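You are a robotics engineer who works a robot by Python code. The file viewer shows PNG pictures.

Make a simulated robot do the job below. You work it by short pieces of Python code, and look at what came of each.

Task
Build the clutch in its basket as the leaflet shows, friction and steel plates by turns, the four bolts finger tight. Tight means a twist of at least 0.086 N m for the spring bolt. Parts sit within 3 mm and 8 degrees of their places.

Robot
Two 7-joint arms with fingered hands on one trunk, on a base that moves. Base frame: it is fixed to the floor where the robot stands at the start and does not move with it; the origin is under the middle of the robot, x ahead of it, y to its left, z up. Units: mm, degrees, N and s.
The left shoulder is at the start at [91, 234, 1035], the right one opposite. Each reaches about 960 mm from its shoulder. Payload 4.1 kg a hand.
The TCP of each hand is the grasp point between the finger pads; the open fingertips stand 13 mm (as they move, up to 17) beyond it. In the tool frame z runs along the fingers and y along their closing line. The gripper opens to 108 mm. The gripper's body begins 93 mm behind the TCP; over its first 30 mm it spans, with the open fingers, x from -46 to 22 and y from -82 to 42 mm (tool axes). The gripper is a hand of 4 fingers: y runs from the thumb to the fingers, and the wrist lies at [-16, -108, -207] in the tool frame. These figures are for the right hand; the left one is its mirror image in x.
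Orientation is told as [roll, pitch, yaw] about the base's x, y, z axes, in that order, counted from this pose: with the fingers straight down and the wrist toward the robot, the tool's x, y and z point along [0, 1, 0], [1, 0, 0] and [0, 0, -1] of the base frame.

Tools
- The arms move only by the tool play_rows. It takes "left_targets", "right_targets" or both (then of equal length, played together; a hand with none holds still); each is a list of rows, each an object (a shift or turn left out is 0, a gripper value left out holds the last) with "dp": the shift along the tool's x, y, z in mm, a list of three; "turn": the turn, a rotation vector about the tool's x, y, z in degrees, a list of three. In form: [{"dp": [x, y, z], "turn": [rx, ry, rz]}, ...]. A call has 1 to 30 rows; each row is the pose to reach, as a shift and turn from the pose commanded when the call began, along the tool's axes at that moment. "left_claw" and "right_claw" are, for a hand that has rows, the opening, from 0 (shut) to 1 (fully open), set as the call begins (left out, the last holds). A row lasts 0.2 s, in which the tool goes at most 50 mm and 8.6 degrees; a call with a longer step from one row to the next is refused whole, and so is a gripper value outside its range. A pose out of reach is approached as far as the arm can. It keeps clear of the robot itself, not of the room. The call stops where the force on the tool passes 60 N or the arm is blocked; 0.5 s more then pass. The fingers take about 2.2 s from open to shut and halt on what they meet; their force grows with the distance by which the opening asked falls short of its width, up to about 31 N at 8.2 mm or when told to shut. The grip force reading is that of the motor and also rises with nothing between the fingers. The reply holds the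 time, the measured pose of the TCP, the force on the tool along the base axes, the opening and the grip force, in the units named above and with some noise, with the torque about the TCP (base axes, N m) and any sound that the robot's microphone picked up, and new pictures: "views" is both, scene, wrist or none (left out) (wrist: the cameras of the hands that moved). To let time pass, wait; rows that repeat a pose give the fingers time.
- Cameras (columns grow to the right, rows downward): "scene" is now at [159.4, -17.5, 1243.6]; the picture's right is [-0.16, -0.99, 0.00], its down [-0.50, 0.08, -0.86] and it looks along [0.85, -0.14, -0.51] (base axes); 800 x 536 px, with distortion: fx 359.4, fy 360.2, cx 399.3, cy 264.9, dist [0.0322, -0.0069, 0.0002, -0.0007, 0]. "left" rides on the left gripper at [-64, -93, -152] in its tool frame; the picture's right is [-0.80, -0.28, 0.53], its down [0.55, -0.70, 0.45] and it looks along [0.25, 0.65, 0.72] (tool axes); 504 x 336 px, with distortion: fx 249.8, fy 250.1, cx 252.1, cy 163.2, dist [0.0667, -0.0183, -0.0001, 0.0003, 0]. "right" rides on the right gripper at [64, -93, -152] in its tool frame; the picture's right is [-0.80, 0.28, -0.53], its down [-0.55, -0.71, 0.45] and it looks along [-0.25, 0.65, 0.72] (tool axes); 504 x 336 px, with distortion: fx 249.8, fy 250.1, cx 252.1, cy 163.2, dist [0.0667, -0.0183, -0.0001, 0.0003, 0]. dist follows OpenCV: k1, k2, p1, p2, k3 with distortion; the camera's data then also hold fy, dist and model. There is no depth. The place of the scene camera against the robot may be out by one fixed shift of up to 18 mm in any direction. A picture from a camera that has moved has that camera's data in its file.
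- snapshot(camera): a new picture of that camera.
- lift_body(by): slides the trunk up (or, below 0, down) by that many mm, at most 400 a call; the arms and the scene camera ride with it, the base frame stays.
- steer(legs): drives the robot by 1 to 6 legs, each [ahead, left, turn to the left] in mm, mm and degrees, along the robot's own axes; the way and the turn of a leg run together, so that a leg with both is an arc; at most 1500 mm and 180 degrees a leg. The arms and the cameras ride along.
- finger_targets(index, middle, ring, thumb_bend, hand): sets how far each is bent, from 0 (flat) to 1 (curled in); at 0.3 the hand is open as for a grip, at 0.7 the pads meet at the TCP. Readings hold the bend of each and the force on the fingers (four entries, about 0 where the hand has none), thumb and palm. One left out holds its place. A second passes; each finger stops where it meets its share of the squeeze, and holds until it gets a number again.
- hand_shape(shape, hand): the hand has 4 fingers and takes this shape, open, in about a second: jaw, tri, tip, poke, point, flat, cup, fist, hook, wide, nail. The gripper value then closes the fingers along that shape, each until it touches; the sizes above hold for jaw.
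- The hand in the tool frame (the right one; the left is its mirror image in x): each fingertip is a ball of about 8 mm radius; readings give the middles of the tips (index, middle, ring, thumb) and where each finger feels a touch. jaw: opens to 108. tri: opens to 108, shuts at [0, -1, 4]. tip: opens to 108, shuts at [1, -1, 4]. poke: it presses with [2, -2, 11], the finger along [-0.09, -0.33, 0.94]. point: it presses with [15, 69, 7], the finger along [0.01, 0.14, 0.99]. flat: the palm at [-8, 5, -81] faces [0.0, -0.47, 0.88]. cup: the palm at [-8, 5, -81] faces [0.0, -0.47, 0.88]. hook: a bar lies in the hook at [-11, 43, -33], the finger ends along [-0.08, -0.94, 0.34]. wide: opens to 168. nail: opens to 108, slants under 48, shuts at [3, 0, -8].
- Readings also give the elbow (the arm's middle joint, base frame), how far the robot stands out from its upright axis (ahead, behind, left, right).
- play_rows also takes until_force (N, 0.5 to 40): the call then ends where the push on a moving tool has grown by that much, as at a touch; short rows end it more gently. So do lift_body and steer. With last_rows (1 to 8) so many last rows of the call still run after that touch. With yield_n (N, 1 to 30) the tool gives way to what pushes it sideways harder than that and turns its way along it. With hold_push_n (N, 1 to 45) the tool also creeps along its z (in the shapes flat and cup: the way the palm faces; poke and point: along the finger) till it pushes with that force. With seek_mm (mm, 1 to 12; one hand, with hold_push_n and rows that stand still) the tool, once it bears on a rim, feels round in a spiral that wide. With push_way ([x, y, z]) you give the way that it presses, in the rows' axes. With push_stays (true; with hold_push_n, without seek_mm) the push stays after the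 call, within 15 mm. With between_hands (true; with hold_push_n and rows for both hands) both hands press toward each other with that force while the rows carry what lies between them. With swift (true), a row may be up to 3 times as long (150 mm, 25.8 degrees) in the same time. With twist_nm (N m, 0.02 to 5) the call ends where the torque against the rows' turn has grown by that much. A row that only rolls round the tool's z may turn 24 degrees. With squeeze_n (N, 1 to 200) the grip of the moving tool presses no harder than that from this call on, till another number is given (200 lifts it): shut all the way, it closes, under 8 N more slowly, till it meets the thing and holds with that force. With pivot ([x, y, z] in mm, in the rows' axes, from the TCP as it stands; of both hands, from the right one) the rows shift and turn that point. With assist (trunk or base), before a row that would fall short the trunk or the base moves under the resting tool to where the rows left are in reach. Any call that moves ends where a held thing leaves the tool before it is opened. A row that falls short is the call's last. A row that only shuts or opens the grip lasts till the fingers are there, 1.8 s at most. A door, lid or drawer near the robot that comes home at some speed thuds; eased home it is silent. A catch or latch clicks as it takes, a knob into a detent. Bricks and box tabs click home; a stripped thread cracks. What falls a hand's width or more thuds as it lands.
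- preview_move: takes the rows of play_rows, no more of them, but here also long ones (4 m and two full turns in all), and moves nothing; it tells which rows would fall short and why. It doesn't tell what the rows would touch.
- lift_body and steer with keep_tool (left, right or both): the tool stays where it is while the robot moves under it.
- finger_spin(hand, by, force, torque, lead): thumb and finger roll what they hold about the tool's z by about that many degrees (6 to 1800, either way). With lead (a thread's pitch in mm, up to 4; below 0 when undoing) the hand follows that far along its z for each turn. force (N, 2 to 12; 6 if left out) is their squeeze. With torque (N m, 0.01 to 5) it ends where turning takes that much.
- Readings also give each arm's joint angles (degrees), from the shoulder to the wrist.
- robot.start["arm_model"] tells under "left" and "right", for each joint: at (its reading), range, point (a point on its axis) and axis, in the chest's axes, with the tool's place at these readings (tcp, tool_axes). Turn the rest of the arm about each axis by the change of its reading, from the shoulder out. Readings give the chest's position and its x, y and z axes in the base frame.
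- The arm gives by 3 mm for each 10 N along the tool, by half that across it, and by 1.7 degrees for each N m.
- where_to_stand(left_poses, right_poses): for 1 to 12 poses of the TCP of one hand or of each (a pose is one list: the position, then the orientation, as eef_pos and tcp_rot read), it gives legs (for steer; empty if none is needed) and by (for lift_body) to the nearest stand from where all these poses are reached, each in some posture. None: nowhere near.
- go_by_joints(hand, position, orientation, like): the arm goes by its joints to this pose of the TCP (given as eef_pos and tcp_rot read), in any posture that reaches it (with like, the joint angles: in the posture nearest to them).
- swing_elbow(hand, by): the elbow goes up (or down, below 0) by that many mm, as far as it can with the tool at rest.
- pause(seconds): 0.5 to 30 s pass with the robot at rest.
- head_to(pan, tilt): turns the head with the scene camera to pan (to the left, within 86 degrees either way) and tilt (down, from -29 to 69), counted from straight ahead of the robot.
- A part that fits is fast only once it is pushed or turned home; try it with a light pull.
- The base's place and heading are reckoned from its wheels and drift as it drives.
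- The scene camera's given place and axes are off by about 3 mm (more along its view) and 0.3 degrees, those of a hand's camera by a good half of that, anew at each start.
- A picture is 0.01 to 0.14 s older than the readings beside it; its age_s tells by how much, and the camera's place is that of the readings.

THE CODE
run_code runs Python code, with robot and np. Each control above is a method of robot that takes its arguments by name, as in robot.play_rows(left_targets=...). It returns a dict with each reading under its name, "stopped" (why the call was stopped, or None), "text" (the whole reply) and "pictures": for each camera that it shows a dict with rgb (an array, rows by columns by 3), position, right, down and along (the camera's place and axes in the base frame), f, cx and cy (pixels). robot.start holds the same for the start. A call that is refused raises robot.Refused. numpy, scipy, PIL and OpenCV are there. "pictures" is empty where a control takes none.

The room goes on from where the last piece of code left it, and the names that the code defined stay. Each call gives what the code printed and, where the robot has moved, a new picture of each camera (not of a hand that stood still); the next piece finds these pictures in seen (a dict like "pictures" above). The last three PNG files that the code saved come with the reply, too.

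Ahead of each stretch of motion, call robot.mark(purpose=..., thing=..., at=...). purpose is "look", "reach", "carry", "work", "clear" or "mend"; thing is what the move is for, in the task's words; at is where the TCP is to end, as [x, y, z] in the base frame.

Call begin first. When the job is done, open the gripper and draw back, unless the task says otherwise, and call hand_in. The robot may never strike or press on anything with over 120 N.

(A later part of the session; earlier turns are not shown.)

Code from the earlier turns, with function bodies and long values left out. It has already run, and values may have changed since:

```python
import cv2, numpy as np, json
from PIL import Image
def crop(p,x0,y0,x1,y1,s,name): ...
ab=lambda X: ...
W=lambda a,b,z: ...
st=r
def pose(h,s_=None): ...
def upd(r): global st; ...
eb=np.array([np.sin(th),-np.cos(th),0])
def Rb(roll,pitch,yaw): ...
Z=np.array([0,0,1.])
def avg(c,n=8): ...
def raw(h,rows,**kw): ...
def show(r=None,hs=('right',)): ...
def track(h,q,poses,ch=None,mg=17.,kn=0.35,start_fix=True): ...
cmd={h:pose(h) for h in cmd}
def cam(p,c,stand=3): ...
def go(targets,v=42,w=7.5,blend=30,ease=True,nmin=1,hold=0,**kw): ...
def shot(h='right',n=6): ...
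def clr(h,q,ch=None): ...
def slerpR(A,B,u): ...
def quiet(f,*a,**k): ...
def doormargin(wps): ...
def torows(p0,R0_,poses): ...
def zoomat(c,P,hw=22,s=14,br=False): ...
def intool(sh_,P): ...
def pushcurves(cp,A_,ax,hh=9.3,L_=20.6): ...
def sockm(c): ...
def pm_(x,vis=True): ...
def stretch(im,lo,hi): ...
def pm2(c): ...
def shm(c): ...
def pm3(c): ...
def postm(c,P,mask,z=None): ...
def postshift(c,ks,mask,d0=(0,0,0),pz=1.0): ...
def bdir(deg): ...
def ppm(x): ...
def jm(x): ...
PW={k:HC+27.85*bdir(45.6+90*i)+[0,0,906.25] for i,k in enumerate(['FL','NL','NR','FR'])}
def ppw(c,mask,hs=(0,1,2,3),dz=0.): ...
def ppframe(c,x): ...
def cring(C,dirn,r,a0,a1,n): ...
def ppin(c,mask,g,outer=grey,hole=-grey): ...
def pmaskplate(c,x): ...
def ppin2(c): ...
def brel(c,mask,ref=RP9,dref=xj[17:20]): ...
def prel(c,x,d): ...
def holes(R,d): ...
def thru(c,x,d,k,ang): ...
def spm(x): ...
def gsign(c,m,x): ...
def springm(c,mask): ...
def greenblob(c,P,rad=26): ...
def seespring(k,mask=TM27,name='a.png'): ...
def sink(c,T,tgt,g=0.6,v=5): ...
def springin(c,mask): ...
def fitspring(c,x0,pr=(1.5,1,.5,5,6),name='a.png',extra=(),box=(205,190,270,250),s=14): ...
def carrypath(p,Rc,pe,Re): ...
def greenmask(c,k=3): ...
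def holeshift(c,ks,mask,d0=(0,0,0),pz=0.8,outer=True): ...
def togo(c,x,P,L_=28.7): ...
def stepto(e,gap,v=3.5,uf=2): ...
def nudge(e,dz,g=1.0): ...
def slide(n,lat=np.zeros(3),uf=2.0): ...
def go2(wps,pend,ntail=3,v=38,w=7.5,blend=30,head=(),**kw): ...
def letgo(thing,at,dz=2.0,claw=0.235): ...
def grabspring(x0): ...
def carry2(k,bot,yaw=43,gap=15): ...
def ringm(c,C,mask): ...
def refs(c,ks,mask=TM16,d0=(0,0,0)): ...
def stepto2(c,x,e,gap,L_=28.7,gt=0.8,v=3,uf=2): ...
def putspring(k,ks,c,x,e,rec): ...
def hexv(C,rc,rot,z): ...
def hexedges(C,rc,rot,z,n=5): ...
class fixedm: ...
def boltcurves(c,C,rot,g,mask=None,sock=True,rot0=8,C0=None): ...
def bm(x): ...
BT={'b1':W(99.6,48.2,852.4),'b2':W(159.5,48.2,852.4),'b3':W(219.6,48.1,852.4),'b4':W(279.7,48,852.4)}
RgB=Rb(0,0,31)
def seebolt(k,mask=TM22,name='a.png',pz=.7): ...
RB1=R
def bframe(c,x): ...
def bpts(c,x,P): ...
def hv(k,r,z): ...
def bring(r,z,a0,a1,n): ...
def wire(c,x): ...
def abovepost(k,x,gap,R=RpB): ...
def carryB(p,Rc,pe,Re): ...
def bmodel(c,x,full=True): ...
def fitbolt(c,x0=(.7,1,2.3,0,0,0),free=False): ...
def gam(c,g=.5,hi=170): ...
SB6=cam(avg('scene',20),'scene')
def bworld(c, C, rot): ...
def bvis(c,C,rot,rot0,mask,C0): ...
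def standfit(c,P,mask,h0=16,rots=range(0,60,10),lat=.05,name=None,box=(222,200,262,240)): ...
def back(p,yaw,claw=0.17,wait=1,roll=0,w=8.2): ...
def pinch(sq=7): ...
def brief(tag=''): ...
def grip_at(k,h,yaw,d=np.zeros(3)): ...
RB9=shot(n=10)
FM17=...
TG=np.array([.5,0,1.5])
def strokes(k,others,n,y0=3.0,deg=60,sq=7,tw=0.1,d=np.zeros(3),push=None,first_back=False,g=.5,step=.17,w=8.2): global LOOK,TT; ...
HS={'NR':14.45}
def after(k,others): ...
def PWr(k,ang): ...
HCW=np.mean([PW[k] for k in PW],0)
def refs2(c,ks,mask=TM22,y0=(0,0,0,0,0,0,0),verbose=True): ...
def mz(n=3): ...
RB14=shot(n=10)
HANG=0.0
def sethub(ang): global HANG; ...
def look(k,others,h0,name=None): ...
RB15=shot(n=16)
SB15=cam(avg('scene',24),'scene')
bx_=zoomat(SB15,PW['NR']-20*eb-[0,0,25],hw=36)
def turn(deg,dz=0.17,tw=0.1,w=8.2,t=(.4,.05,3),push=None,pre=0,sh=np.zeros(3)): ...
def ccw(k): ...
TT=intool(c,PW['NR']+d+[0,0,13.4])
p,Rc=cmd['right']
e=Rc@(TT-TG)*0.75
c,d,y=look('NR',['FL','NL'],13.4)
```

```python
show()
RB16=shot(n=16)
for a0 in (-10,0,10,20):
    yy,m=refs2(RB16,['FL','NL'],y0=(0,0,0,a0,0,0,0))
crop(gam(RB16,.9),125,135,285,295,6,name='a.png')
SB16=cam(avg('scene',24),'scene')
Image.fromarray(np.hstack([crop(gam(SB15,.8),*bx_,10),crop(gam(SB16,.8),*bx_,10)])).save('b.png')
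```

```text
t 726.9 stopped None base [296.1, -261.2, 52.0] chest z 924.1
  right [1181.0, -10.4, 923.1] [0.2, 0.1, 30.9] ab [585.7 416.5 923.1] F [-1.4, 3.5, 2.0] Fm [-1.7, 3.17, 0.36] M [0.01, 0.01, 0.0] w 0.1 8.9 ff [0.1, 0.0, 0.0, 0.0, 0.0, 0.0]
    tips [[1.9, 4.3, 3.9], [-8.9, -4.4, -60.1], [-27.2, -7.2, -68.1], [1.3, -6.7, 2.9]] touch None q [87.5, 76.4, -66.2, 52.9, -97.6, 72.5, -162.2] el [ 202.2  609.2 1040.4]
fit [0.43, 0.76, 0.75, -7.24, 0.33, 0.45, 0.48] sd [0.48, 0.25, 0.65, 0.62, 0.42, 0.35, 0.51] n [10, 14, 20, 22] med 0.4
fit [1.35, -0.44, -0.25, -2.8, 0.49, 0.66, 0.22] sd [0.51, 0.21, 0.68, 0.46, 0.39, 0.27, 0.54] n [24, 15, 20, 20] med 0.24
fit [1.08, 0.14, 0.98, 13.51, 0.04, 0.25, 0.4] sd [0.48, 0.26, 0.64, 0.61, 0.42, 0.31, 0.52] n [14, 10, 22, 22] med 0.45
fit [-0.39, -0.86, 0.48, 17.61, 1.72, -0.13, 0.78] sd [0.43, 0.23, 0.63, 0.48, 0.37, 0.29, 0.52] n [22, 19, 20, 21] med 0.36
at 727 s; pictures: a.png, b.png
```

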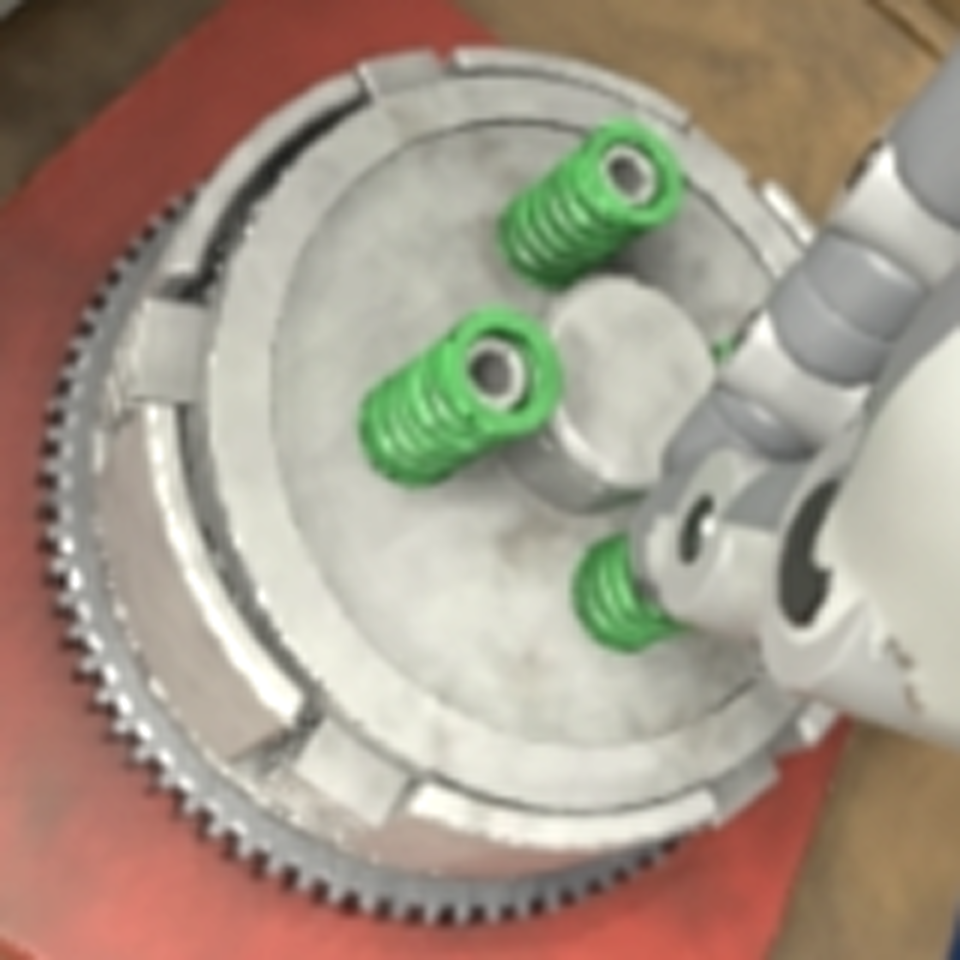

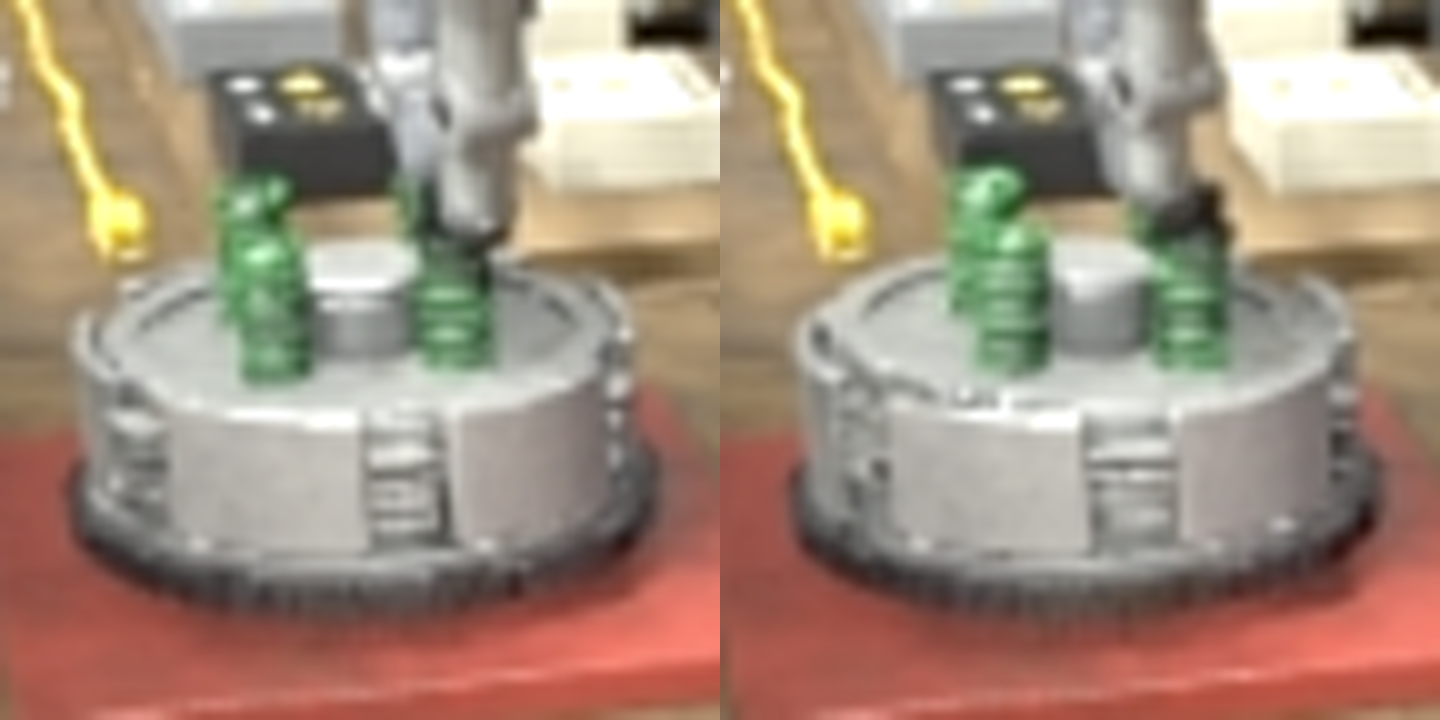

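```python
robot.mark(purpose='mend',thing='spring bolt',at=[float(v) for v in grip_at('NR',13,3)])
cmd['right']=(RB16['tp'].copy(),RB16['tR'].copy())
raw('right',[{'dp':[0,0,0]}],right_claw=0.09); brief('half')
raw('right',[{'dp':[0,0,0]}],right_claw=0.19); brief('open')
RB17=shot(n=16)
for a0 in (-3,0,3):
    yy,m=refs2(RB17,['FL','NL'],y0=(0,0,0,a0,0,0,0))
crop(gam(RB17,.9),125,135,285,295,6,name='a.png')
SB17=cam(avg('scene',24),'scene')
Image.fromarray(np.hstack([crop(gam(SB15,.8),*bx_,10),crop(gam(SB17,.8),*bx_,10)])).save('b.png')
```

```text
half t 728.8 [585.9 417.1 923. ] yaw 6.8 F [0.3, 0.3, -0.3] [-0.68, 1.23, 0.36] M [0.0, -0.02, -0.02] w 9.5 ff 0.1 0.0 touch []  []
open t 729.5 [585.9 416.7 923. ] yaw 6.8 F [0.3, 1.2, -0.1] [-0.32, 0.0, 0.22] M [0.0, -0.03, 0.01] w 17.4 ff 0.1 0.0 touch []  []
fit [0.52, 0.03, -0.52, -4.28, 0.05, -0.55, -0.18] sd [0.5, 0.28, 0.56, 0.72, 0.49, 0.26, 0.49] n [11, 14, 26, 29] med 0.11
fit [0.07, 0.33, -0.64, 2.96, 0.33, -0.11, -0.06] sd [0.36, 0.17, 0.52, 0.35, 0.34, 0.17, 0.47] n [24, 24, 26, 29] med 0.1
fit [0.08, 0.34, -0.65, 3.01, 0.33, -0.1, -0.06] sd [0.36, 0.17, 0.52, 0.35, 0.34, 0.17, 0.47] n [24, 24, 26, 29] med 0.11
at 730 s; pictures: scene, right, a.png, b.png
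```

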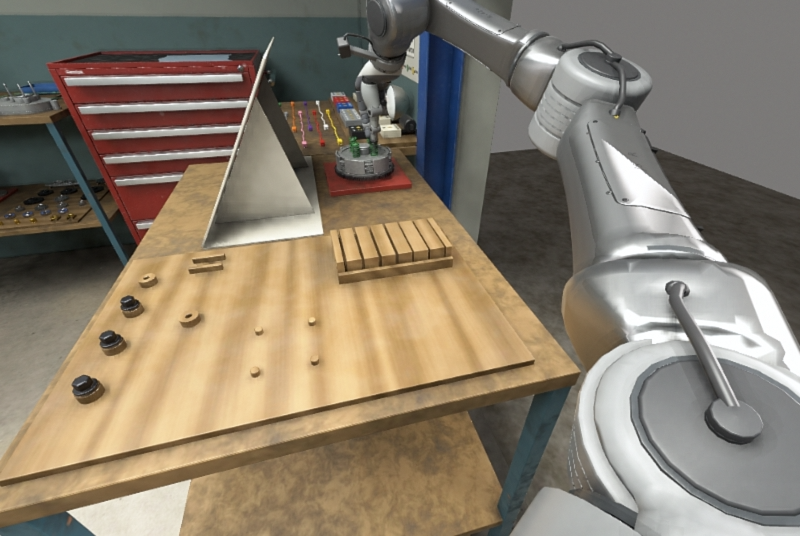

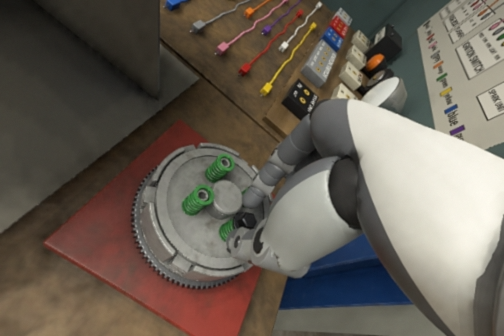

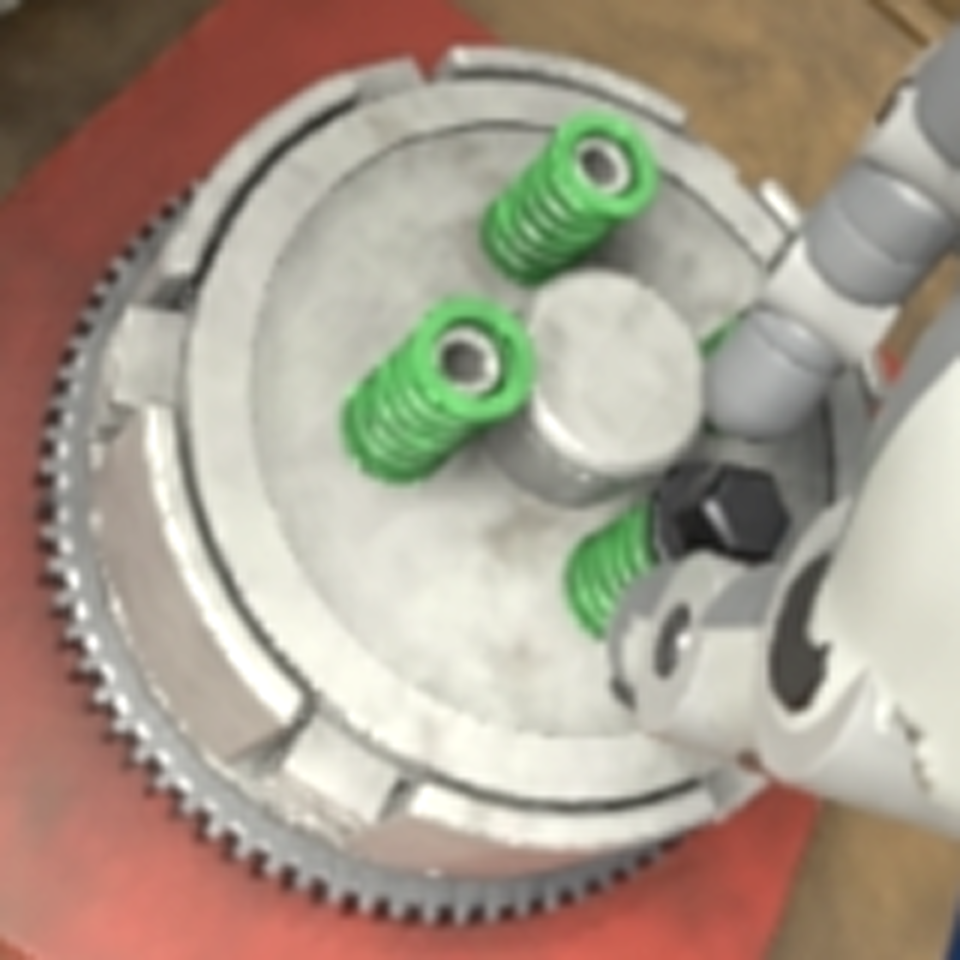

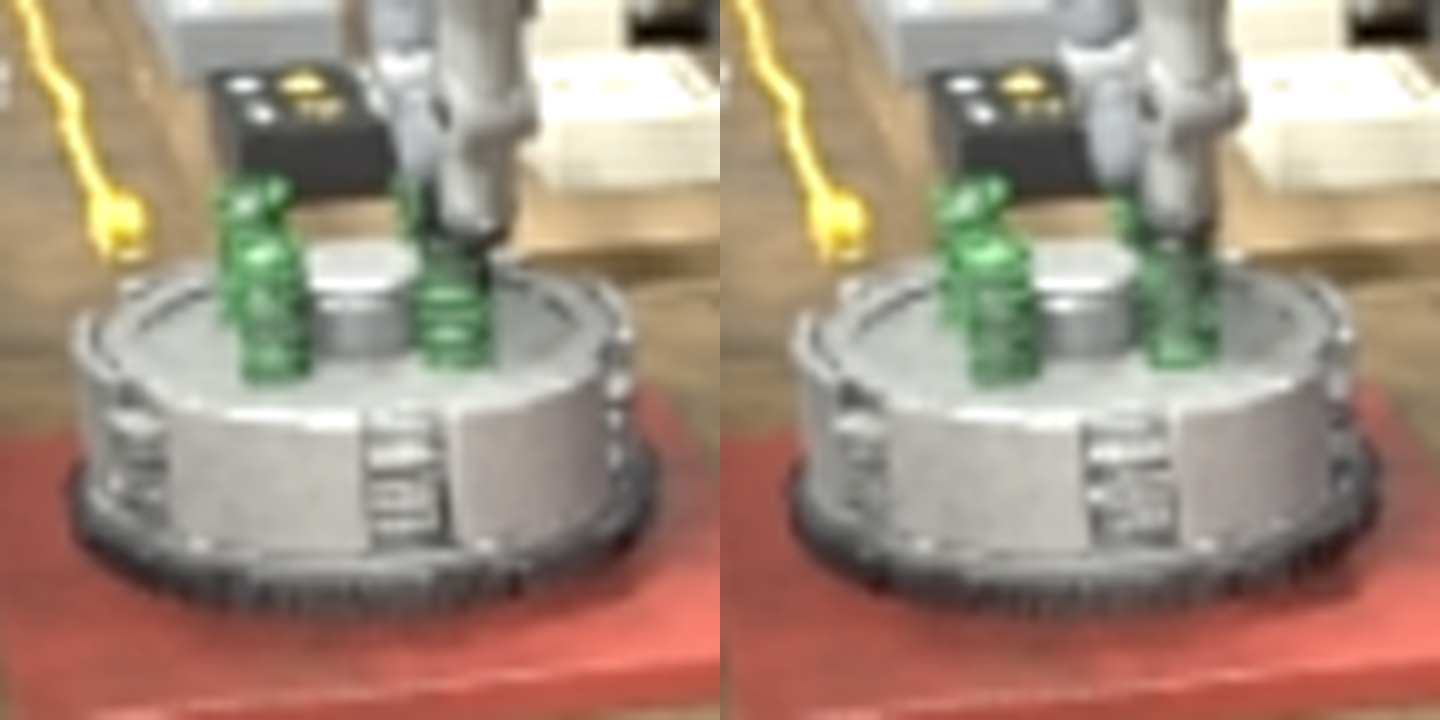

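```python
sethub(3.0)
c,d,y=look('NR',['FL','NL'],13.4,'a.png')
print(ab(cmd['right'][0]),ab(c['tp']))
crop(gam(c,.6),215,190,275,260,12,name='b.png');
```

```text
dd [ 0.1  0.3 -0.7] hub -0.1 h 13.47 rot 0.4 top in tool [-5.5  1.8  3.4]
[585.7 415.2 922.7] [585.  415.9 922.5]
at 730 s; pictures: a.png, b.png
```

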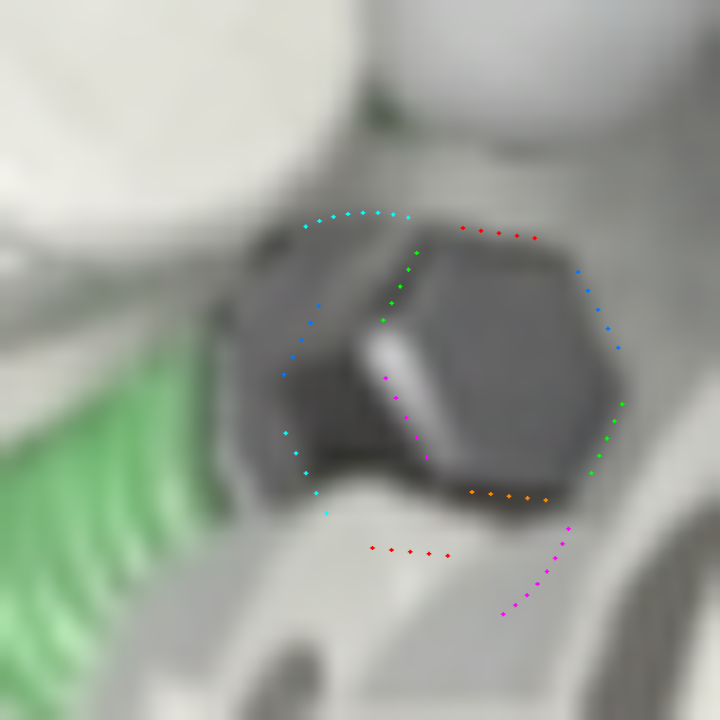

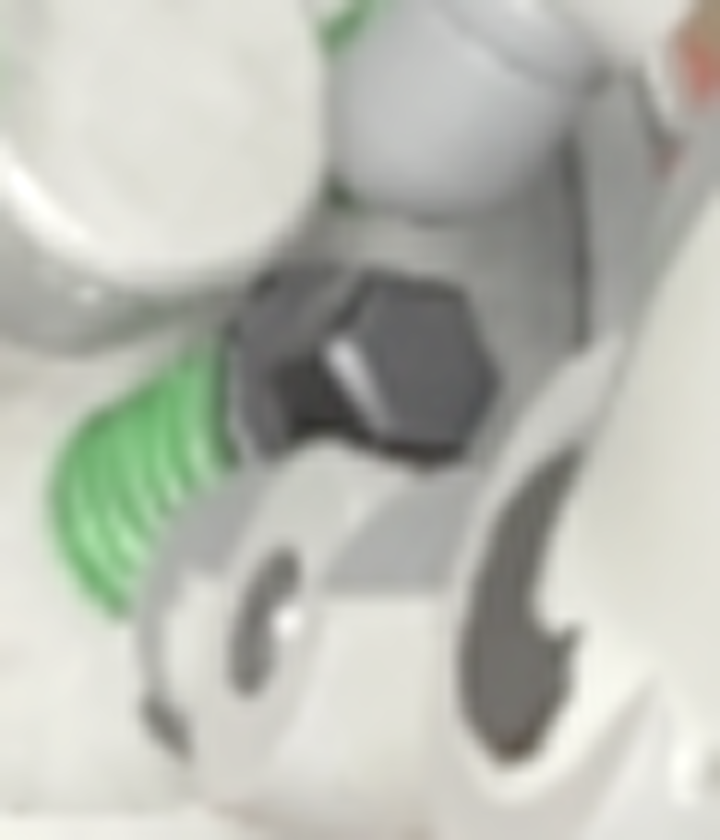

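```python
robot.mark(purpose='work',thing='spring bolt',at=[float(v) for v in grip_at('NR',13,-25)])
cmd['right']=(c['tp'].copy(),c['tR'].copy()); p0,R0=cmd['right']
pe=grip_at('NR',13.45-.9,-26,np.array([0,.5,-.2])); Re=Rb(0,0,-26)
go({'right':[(np.r_[pe[:2],p0[2]-.7],slerpR(R0,Re,.3)),(pe,Re)]},v=6,w=6,blend=2); brief('back')
c,d,y=look('NR',['FL','NL','FR'],13.4,'a.png')
```

```text
back t 731.6 [587.2 421.8 921.6] yaw -26.2 F [-0.7, -0.4, -0.1] None M [-0.01, -0.01, 0.03] w 17.5 ff 0.0 0.0 touch []  []
dd [0.2 0.6 0.3] hub -0.2 h 13.45 rot 51.7 top in tool [ 0.9 -0.3  0.9]
at 732 s; pictures: scene, right, a.png
```

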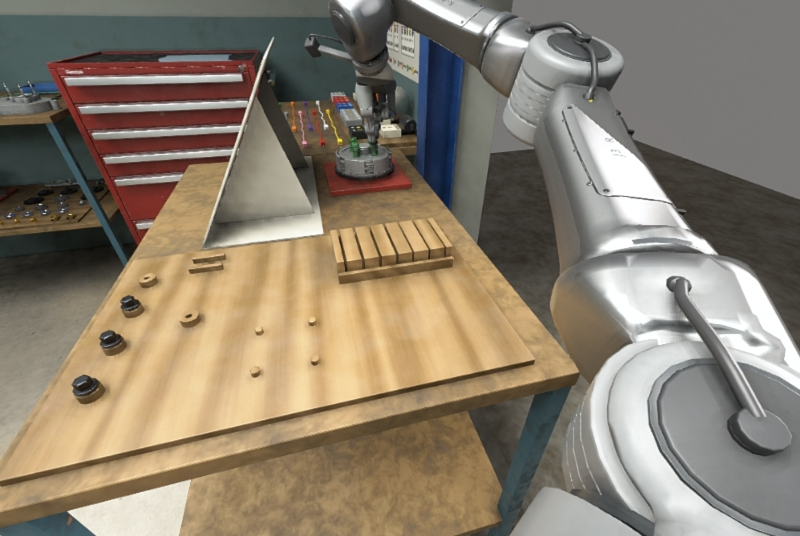

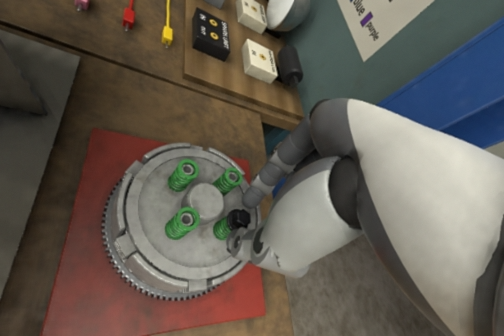

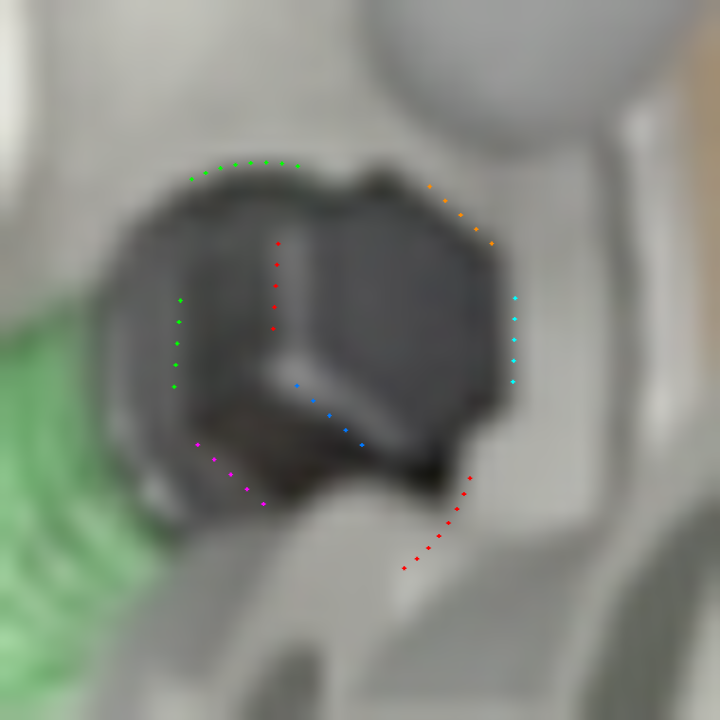

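```python
def turn(deg,dz=0.17,tw=0.1,w=8.2,t=(.4,.05,3),push=None,pre=0,sh=np.zeros(3),**kw):
    p0,R0=cmd['right']; C=p0+R0@np.array(t)
    n=int(np.ceil(deg/w))+1; u=np.ones(n); u[0]=.5; u[-1]=.5; s=np.r_[np.zeros(pre),np.cumsum(u)/u.sum()]
    def at(f):
        Q=Rot.from_rotvec(-Z*np.radians(deg*f)).as_matrix(); return (C+Q@(p0-C)-Z*dz*f*(push is None)+sh*min(1,2.5*f),Q@R0)
    rows=[at(f) for f in s]
    if push is not None: kw['hold_push_n']=push
    if tw: kw['twist_nm']=tw
    r=upd(robot.play_rows(right_targets=torows(p0,R0,rows),**kw))
    pm,Rm=pose('right')
    cmd['right']=(pm,Rm) if r['stopped'] else rows[-1]
    if push is not None and not r['stopped']: cmd['right']=(np.r_[cmd['right'][0][:2],pm[2]-0.3*push],cmd['right'][1])
    return r
pinch(9); brief('pinch')
if min(st['right_finger forces'][0],st['right_finger forces'][4])>3 and not st['stopped']:
    turn(37,dz=.2,tw=0.14,w=4,t=(.7,-.1,3),squeeze_n=20); brief('twist'); mz(2)
RB18=shot(n=10); crop(gam(RB18,.5),215,190,275,260,12,name='a.png'); yy,m=refs2(RB18,['FL','NL','FR'])
```

```text
pinch t 732.9 [587.6 422.  921.2] yaw -26.0 F [-0.5, -0.8, -0.1] [-0.01, -0.22, 0.04] M [-0.03, 0.03, -0.02] w 8.3 ff 8.2 8.5 touch [[1.7, 5.4, 4.1], [0.2, -6.1, 3.5]]  []
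twist t 735.8 [587.1 422.2 921.7] yaw -51.2 F [-2.4, -0.9, 0.4] None M [0.01, -0.01, 0.09] w 5.9 ff 18.8 20.1 touch [[2.3, 4.4, 3.9], [2.2, -6.6, 3.3]] stopped in row 8 (right hand): the torque grew by the amount asked; the commanded pose is now the measured one []
Mz [0.09, 0.09, 0.12] 0.1
fit [0.86, 1.07, -0.23, -1.75, -0.43, 0.06, -0.08] sd [0.17, 0.16, 0.41, 0.2, 0.15, 0.21, 0.42] n [24, 24, 24, 34, 33] med 0.11
at 737 s; pictures: scene, right, a.png
```

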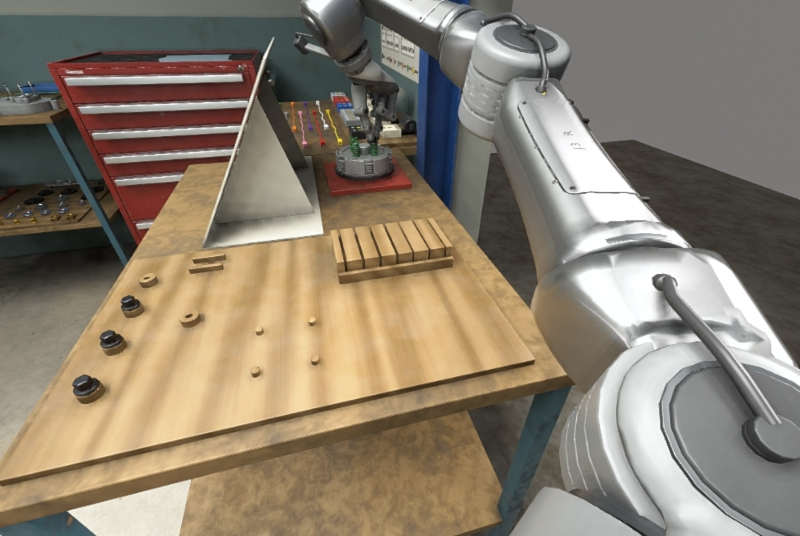

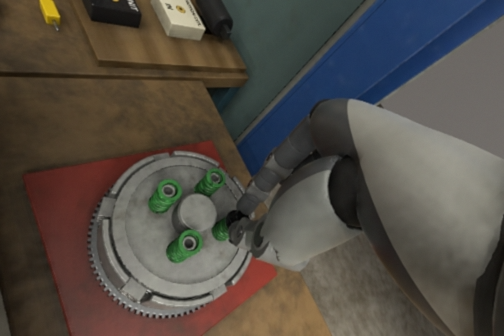

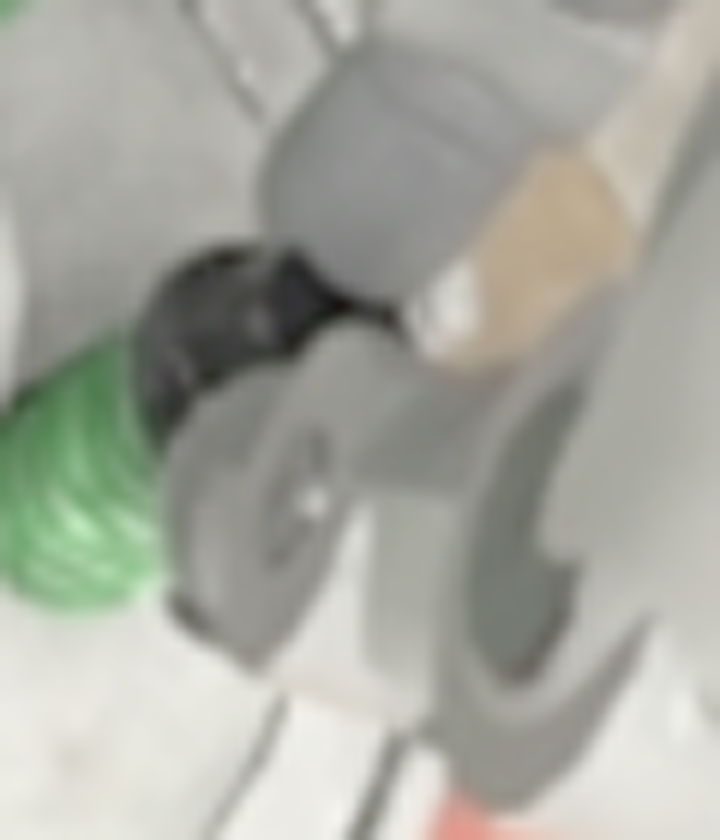

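```python
cmd['right']=(RB18['tp'].copy(),RB18['tR'].copy())
turn(12,dz=0,tw=0.08,w=1.6,t=(1.5,-.6,3),squeeze_n=27,pre=2); brief('twist'); mz(3)
RB19=shot(n=10); Image.fromarray(np.hstack([crop(gam(RB18,.5),215,190,275,260,10),crop(gam(RB19,.5),215,190,275,260,10)])).save('a.png'); yy,m=refs2(RB19,['FL','NL','FR']); show()
```

```text
twist t 740.3 [585.5 422.1 920.5] yaw -59.4 F [-1.8, 0.1, -0.5] None M [0.01, 0.0, 0.15] w 4.8 ff 25.8 26.8 touch [[1.0, 5.3, 3.4], [2.1, -6.5, 2.2]] stopped in row 10 (right hand): the torque grew by the amount asked; the commanded pose is now the measured one []
Mz [0.15, 0.14, 0.14, 0.14] 0.143
fit [0.72, 0.34, -0.39, -2.36, -0.38, 0.03, -0.2] sd [0.14, 0.18, 0.4, 0.19, 0.13, 0.21, 0.41] n [24, 24, 24, 32, 36] med 0.11
t 741.8 stopped None base [296.1, -261.2, 52.0] chest z 924.7
  right [1183.3, -15.7, 920.5] [-0.1, -0.1, -35.7] ab [585.7 422.3 920.5] F [-2.5, 0.0, -0.1] Fm [-1.13, 0.36, -0.07] M [0.02, -0.01, 0.14] w 4.7 26.4 ff [25.9, 0.1, 0.0, 0.0, 27.3, 0.1]
    tips [[2.1, 8.6, 4.3], [-9.1, -1.5, -63.3], [-26.6, -4.4, -70.9], [0.3, -11.3, 3.3]] touch [[0.3, 5.3, 3.3], None, None, [2.7, -6.7, 3.3]] q [98.7, 59.9, -78.2, 35.4, -120.5, 100.3, -104.6] el [ 226.8  494.  1068.1]
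at 742 s; pictures: scene, right, a.png
```

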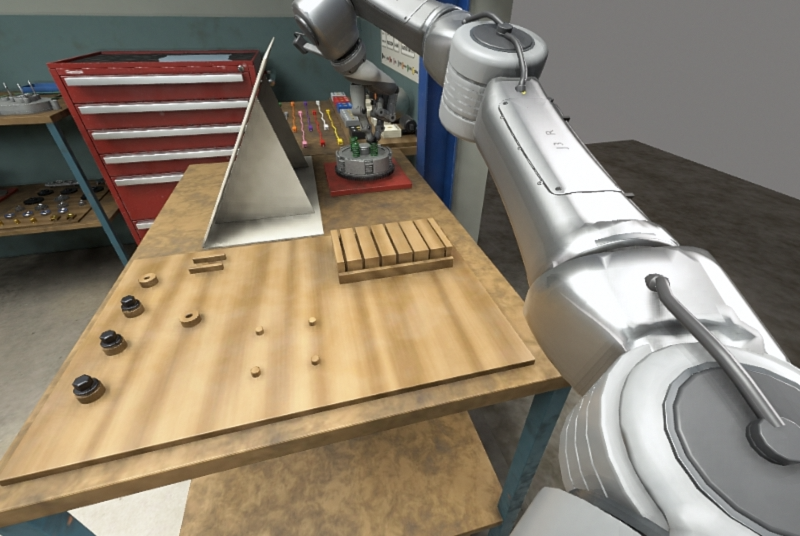

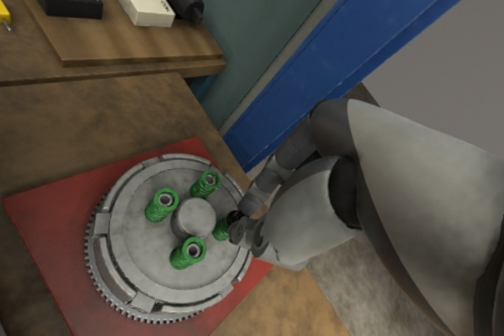

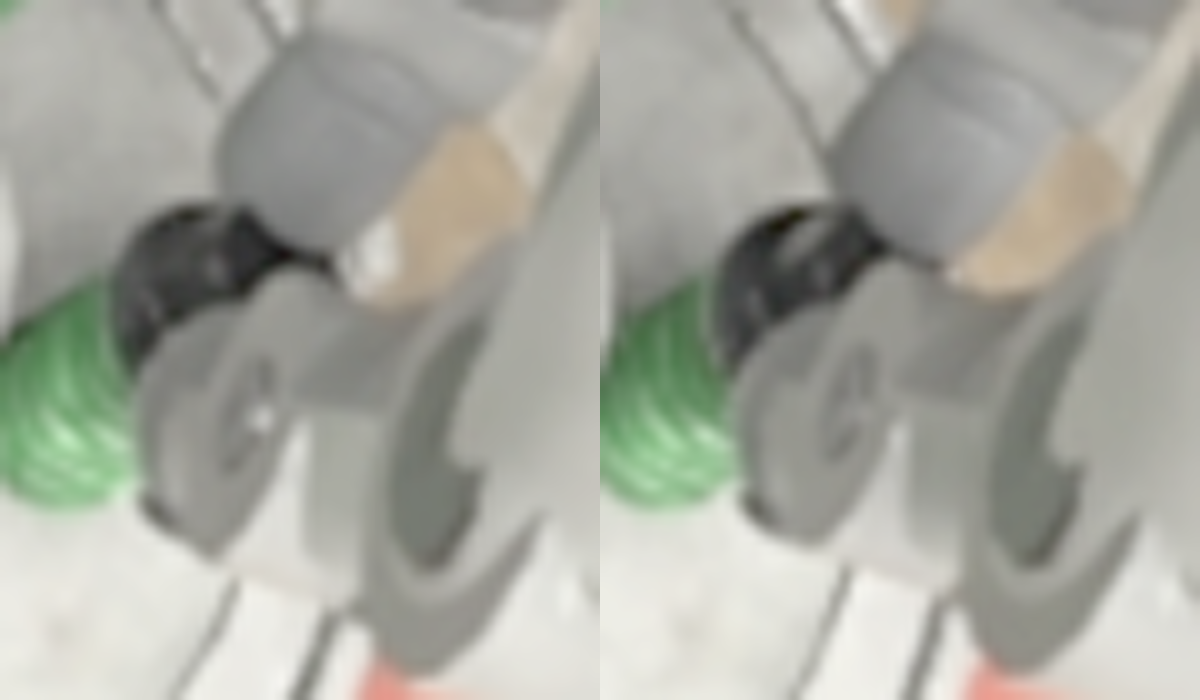

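```python
def Rl(yaw,roll=0,pitch=0): return Rb(0,0,yaw)@Rot.from_euler('yx',[roll,pitch],degrees=True).as_matrix()
q1_=np.array([88.9,75.9,-67.7,53.2,-101.5,74.5,-154.6]); s1=(PW['NR']+[0,0,17],Rb(0,0,0))
for k in ('FL','NL','FR'):
    for roll in ((12,18,24) if k!='FR' else (0,10,18)):
        p=PW[k]+[0,0,16]; o=[]
        q=track('right',q1_,[s1,(p,Rl(-10,roll))],start_fix=False)[-1][2]; q_=q
        for seq in ((0,5,10,15),(-20,-35,-45,-55,-65)):
            q=q_; last=(p,Rl(-10,roll))
            for yaw in seq:
                out=track('right',q,[last,(p,Rl(yaw,roll))],start_fix=False); q=out[-1][2]; last=(p,Rl(yaw,roll)); d,ps=clr('right',q)
                o.append((yaw,int(q[3]),int(q[4]),int(q[5]),int(q[6]),min(d['leaf'],99),min(d['door'],d['post'],99),round(out[-1][4])))
        print(k,roll)
        for x in sorted(o,reverse=True): print('    yaw %d q4 %d q5 %d q6 %d q7 %d leaf %d door/post %d err %d'%x)
```

```text
FL 12
    yaw 15 q4 26 q5 -86 q6 70 q7 -172 leaf 94 door/post 61 err 49
    yaw 10 q4 31 q5 -88 q6 69 q7 -172 leaf 87 door/post 69 err 13
    yaw 5 q4 34 q5 -91 q6 68 q7 -167 leaf 79 door/post 77 err 0
    yaw 0 q4 37 q5 -94 q6 68 q7 -159 leaf 70 door/post 86 err 0
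    yaw -20 q4 43 q5 -105 q6 72 q7 -132 leaf 38 door/post 99 err 0
    yaw -35 q4 42 q5 -112 q6 78 q7 -116 leaf 20 door/post 99 err 0
    yaw -45 q4 39 q5 -115 q6 83 q7 -107 leaf 11 door/post 99 err 0
    yaw -55 q4 34 q5 -118 q6 87 q7 -100 leaf 5 door/post 99 err 0
    yaw -65 q4 25 q5 -121 q6 91 q7 -95 leaf 2 door/post 99 err 0
FL 18
    yaw 15 q4 23 q5 -83 q6 71 q7 -172 leaf 99 door/post 51 err 55
    yaw 10 q4 29 q5 -84 q6 68 q7 -172 leaf 99 door/post 59 err 17
    yaw 5 q4 34 q5 -87 q6 67 q7 -167 leaf 97 door/post 67 err 0
    yaw 0 q4 38 q5 -89 q6 66 q7 -159 leaf 89 door/post 76 err 0
    yaw -20 q4 46 q5 -102 q6 68 q7 -129 leaf 56 door/post 99 err 0
    yaw -35 q4 48 q5 -111 q6 74 q7 -111 leaf 35 door/post 99 err 0
    yaw -45 q4 47 q5 -115 q6 80 q7 -101 leaf 25 door/post 99 err 0
    yaw -55 q4 43 q5 -118 q6 85 q7 -92 leaf 16 door/post 99 err 0
    yaw -65 q4 38 q5 -121 q6 90 q7 -86 leaf 11 door/post 99 err 0
FL 24
    yaw 15 q4 20 q5 -79 q6 71 q7 -172 leaf 99 door/post 45 err 62
    yaw 10 q4 28 q5 -80 q6 68 q7 -172 leaf 99 door/post 52 err 20
    yaw 5 q4 34 q5 -82 q6 65 q7 -167 leaf 99 door/post 61 err 0
    yaw 0 q4 38 q5 -85 q6 64 q7 -159 leaf 99 door/post 69 err 0
    yaw -20 q4 50 q5 -99 q6 64 q7 -126 leaf 74 door/post 99 err 0
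    yaw -35 q4 53 q5 -110 q6 70 q7 -106 leaf 51 door/post 99 err 0
    yaw -45 q4 53 q5 -115 q6 76 q7 -95 leaf 38 door/post 99 err 0
    yaw -55 q4 51 q5 -119 q6 82 q7 -85 leaf 27 door/post 99 err 0
    yaw -65 q4 47 q5 -122 q6 87 q7 -78 leaf 18 door/post 99 err 0
NL 12
    yaw 15 q4 45 q5 -85 q6 69 q7 -172 leaf 97 door/post 89 err 1
    yaw 10 q4 48 q5 -88 q6 68 q7 -164 leaf 88 door/post 97 err 0
    yaw 5 q4 50 q5 -91 q6 68 q7 -157 leaf 79 door/post 99 err 0
    yaw 0 q4 52 q5 -94 q6 69 q7 -150 leaf 70 door/post 99 err 0
    yaw -20 q4 57 q5 -106 q6 75 q7 -124 leaf 39 door/post 99 err 0
    yaw -35 q4 56 q5 -112 q6 82 q7 -108 leaf 20 door/post 99 err 0
    yaw -45 q4 54 q5 -116 q6 88 q7 -99 leaf 11 door/post 99 err 0
    yaw -55 q4 50 q5 -118 q6 93 q7 -92 leaf 5 door/post 99 err 0
    yaw -65 q4 45 q5 -120 q6 98 q7 -85 leaf 2 door/post 99 err 0
NL 18
    yaw 15 q4 44 q5 -81 q6 68 q7 -172 leaf 99 door/post 79 err 6
    yaw 10 q4 47 q5 -83 q6 67 q7 -165 leaf 99 door/post 88 err 0
    yaw 5 q4 50 q5 -86 q6 66 q7 -157 leaf 98 door/post 97 err 0
    yaw 0 q4 53 q5 -89 q6 66 q7 -150 leaf 89 door/post 99 err 0
    yaw -20 q4 60 q5 -103 q6 70 q7 -121 leaf 56 door/post 99 err 0
    yaw -35 q4 61 q5 -111 q6 78 q7 -104 leaf 36 door/post 99 err 0
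    yaw -45 q4 60 q5 -115 q6 84 q7 -94 leaf 25 door/post 99 err 0
    yaw -55 q4 58 q5 -118 q6 90 q7 -86 leaf 16 door/post 99 err 0
    yaw -65 q4 53 q5 -121 q6 95 q7 -78 leaf 11 door/post 99 err 0
NL 24
    yaw 15 q4 42 q5 -76 q6 68 q7 -172 leaf 99 door/post 73 err 9
    yaw 10 q4 47 q5 -78 q6 65 q7 -166 leaf 99 door/post 82 err 0
    yaw 5 q4 50 q5 -81 q6 63 q7 -158 leaf 99 door/post 91 err 0
    yaw 0 q4 54 q5 -84 q6 62 q7 -150 leaf 99 door/post 99 err 0
    yaw -20 q4 63 q5 -101 q6 65 q7 -119 leaf 74 door/post 99 err 0
    yaw -35 q4 66 q5 -111 q6 73 q7 -99 leaf 51 door/post 99 err 0
    yaw -45 q4 66 q5 -115 q6 80 q7 -89 leaf 38 door/post 99 err 0
    yaw -55 q4 64 q5 -119 q6 86 q7 -79 leaf 27 door/post 99 err 0
    yaw -65 q4 61 q5 -122 q6 93 q7 -72 leaf 18 door/post 99 err 0
FR 0
    yaw 15 q4 31 q5 -91 q6 69 q7 -172 leaf 96 door/post 70 err 51
    yaw 10 q4 34 q5 -94 q6 70 q7 -172 leaf 89 door/post 77 err 21
    yaw 5 q4 35 q5 -98 q6 70 q7 -170 leaf 82 door/post 84 err 0
    yaw 0 q4 36 q5 -101 q6 71 q7 -163 leaf 73 door/post 91 err 0
    yaw -20 q4 35 q5 -110 q6 78 q7 -141 leaf 43 door/post 96 err 0
    yaw -35 q4 29 q5 -115 q6 83 q7 -129 leaf 28 door/post 93 err 0
    yaw -45 q4 21 q5 -118 q6 87 q7 -123 leaf 23 door/post 92 err 0
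    yaw -55 q4 4 q5 -123 q6 87 q7 -122 leaf 22 door/post 92 err 2
    yaw -65 q4 22 q5 -155 q6 103 q7 -111 leaf 24 door/post 95 err 33
FR 10
    yaw 15 q4 25 q5 -86 q6 71 q7 -172 leaf 99 door/post 56 err 65
    yaw 10 q4 30 q5 -88 q6 69 q7 -172 leaf 99 door/post 62 err 29
    yaw 5 q4 34 q5 -90 q6 69 q7 -171 leaf 99 door/post 68 err 0
    yaw 0 q4 36 q5 -93 q6 69 q7 -163 leaf 99 door/post 74 err 0
    yaw -20 q4 42 q5 -105 q6 73 q7 -136 leaf 71 door/post 84 err 0
    yaw -35 q4 41 q5 -112 q6 79 q7 -120 leaf 53 door/post 83 err 0
    yaw -45 q4 38 q5 -115 q6 83 q7 -111 leaf 45 door/post 84 err 0
    yaw -55 q4 33 q5 -118 q6 87 q7 -104 leaf 39 door/post 86 err 0
    yaw -65 q4 25 q5 -120 q6 91 q7 -99 leaf 37 door/post 89 err 0
FR 18
    yaw 15 q4 20 q5 -82 q6 72 q7 -172 leaf 99 door/post 40 err 76
    yaw 10 q4 27 q5 -83 q6 69 q7 -172 leaf 99 door/post 50 err 35
    yaw 5 q4 33 q5 -84 q6 67 q7 -171 leaf 99 door/post 59 err 0
    yaw 0 q4 37 q5 -87 q6 66 q7 -163 leaf 99 door/post 67 err 0
    yaw -20 q4 46 q5 -100 q6 67 q7 -133 leaf 95 door/post 75 err 0
    yaw -35 q4 49 q5 -109 q6 73 q7 -114 leaf 74 door/post 76 err 0
    yaw -45 q4 48 q5 -114 q6 78 q7 -103 leaf 63 door/post 78 err 0
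    yaw -55 q4 46 q5 -117 q6 84 q7 -94 leaf 54 door/post 82 err 0
    yaw -65 q4 41 q5 -120 q6 89 q7 -87 leaf 48 door/post 87 err 0
at 742 s; pictures: none, as the robot has not moved
```

```python
sethub(yy[3]); print(HANG, {k:ab(PW[k]) for k in PW}); print({k:ab(BT[k]) for k in BT}); print(ab(RB1['tp']))
cmd['right']=(RB19['tp'].copy(),RB19['tR'].copy())
def returnB(k):
    p,Rc=cmd['right']; pre=BT[k]+[0,0,21]-RgB@np.array([.4,0,0]); a_=ab(pre)[0]
    a0,b0,_=ab(p)
    return [(p+[0,0,24],slerpR(Rc,RgB,.08)),(W(a0-45,max(b0,405),957),slerpR(Rc,RgB,.42)),(W(470,405,958),slerpR(Rc,RgB,.65)),(W(310,388,958),slerpR(Rc,RgB,.82)),(W(min(a_+25,250),130,935),RgB),(pre+[0,0,10],RgB)],pre
wps,pre=returnB('b3'); m_=doormargin(wps)
if m_['leaf']>=15 and m_['door']>=15:
    robot.mark(purpose='clear',thing='spring bolt',at=[float(v) for v in wps[0][0]])
    raw('right',[{'dp':[0,0,0]}],right_claw=0.205); brief('open')
    RB20=shot(n=8); yy,_=refs2(RB20,['FL','NL','FR']); y=standfit(RB20,PWr('NR',yy[3])+yy[:3],FM17,h0=13.4,rots=(5,20,35,50),name='b.png')
    print(len(list(sample([cmd['right']]+wps,38,7.5,True,30,1))))
```

```text
-2.572713800158205 {'FL': array([627.1, 382.6, 906.2]), 'NL': array([587.7, 381.2, 906.2]), 'NR': array([586.4, 420.6, 906.2]), 'FR': array([625.7, 421.9, 906.2])}
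{'b1': array([ 99.6,  48.2, 852.4]), 'b2': array([159.5,  48.2, 852.4]), 'b3': array([219.6,  48.1, 852.4]), 'b4': array([279.7,  48. , 852.4])}
[280.2  48.9 854.7]
worst {'leaf': 26, 'rack': 125, 'door': 47, 'post': 100, 'bench': 93} err 0.0 dq 2.5 end q [ 102.3   51.8  -70.9  102.3 -103.3   83.8 -109. ] el [ 223.9  438.9 1084.5]
open t 743.3 [585.8 422.7 920.4] yaw -59.9 F [-1.0, 0.9, 0.4] [-0.55, 0.2, 0.02] M [0.0, -0.01, -0.01] w 21.6 ff 0.0 0.1 touch []  []
fit [-0.6, 0.21, -0.14, -0.19, -0.11, 0.16, -0.15] sd [0.13, 0.17, 0.38, 0.18, 0.12, 0.2, 0.41] n [24, 24, 24, 32, 34] med 0.1
fit [13.09, -4.6, -0.01, 0.0] sd [0.25, 5.24, 0.05, 0.05] n [2, 3, 5, 4, 5, 5, 5, 0, 8] med 0.19
24
at 743 s; pictures: scene, right, b.png
```

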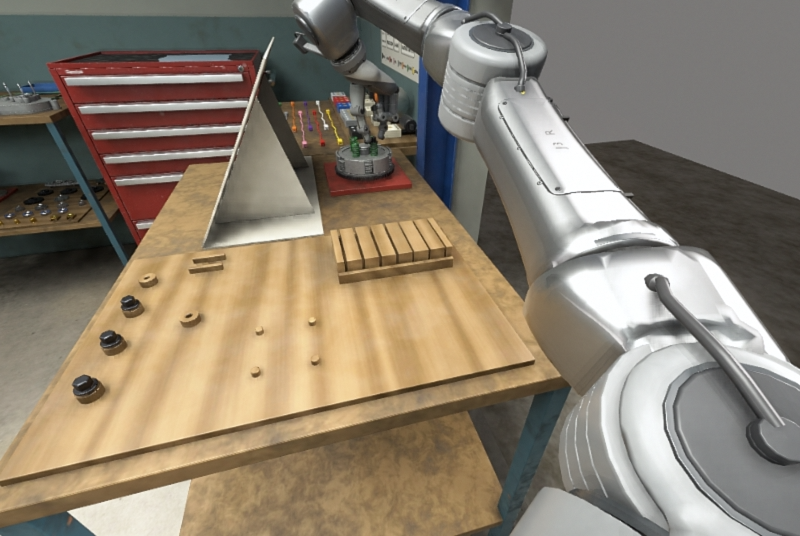

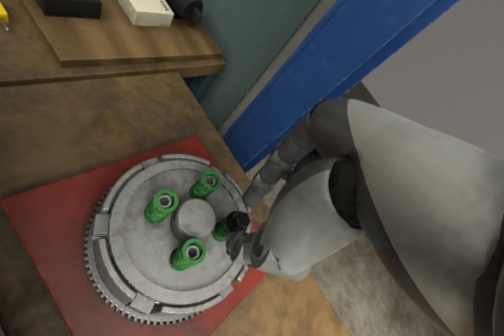

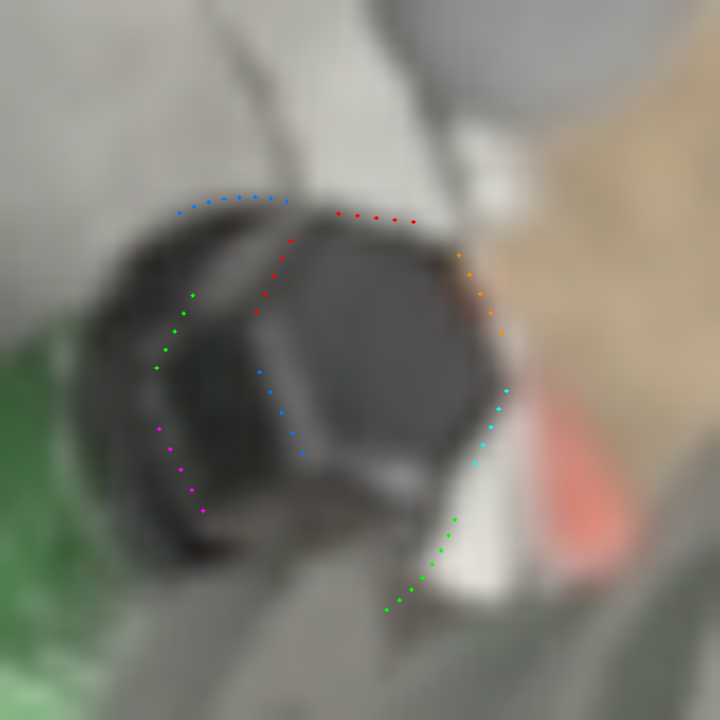

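```python
robot.mark(purpose='reach',thing='spring bolt',at=[float(v) for v in BT['b3']+[0,0,2.5]])
p,Rc=cmd['right']
go2(wps,pre,ntail=2,head=[(p+[0,0,3],Rc),(p+[0,0,9],Rc),(p+[0,0,17],Rc)]); show()
c,T=seebolt('b3')
```

```text
t 749.6 stopped None base [296.1, -261.2, 52.0] chest z 924.7
  right [697.7, 180.6, 874.0] [0.1, 0.0, 54.7] ab [221.9  45.5 874. ] F [-0.1, 0.0, -0.2] Fm None M [0.0, -0.03, 0.02] w 20.8 0.0 ff [0.0, 0.0, 0.0, 0.0, 0.0, 0.0]
    tips [[1.5, 18.8, 5.1], [-8.6, -4.3, -51.3], [-27.0, -8.0, -60.5], [-1.2, -20.0, 3.2]] touch None q [100.1, 51.0, -69.7, 102.7, -105.5, 84.3, -108.3] el [ 226.4  434.3 1073.9]
  ["right joints allow a turn about the tool's z of: [310.0, -50.0]"]
fit [220.98, 48.69, 0.1, 0.52] sd [0.38, 0.12, 0.64, 2.68] n [5, 5, 5, 1, 2, 3, 0, 8, 17, 20] med 0.11
tp [221.6  45.5 873.4] cmd [219.8  48.4 873.4] top in tool [-2.4 -2.2 20.9]
at 750 s; pictures: scene, right, a.png
```

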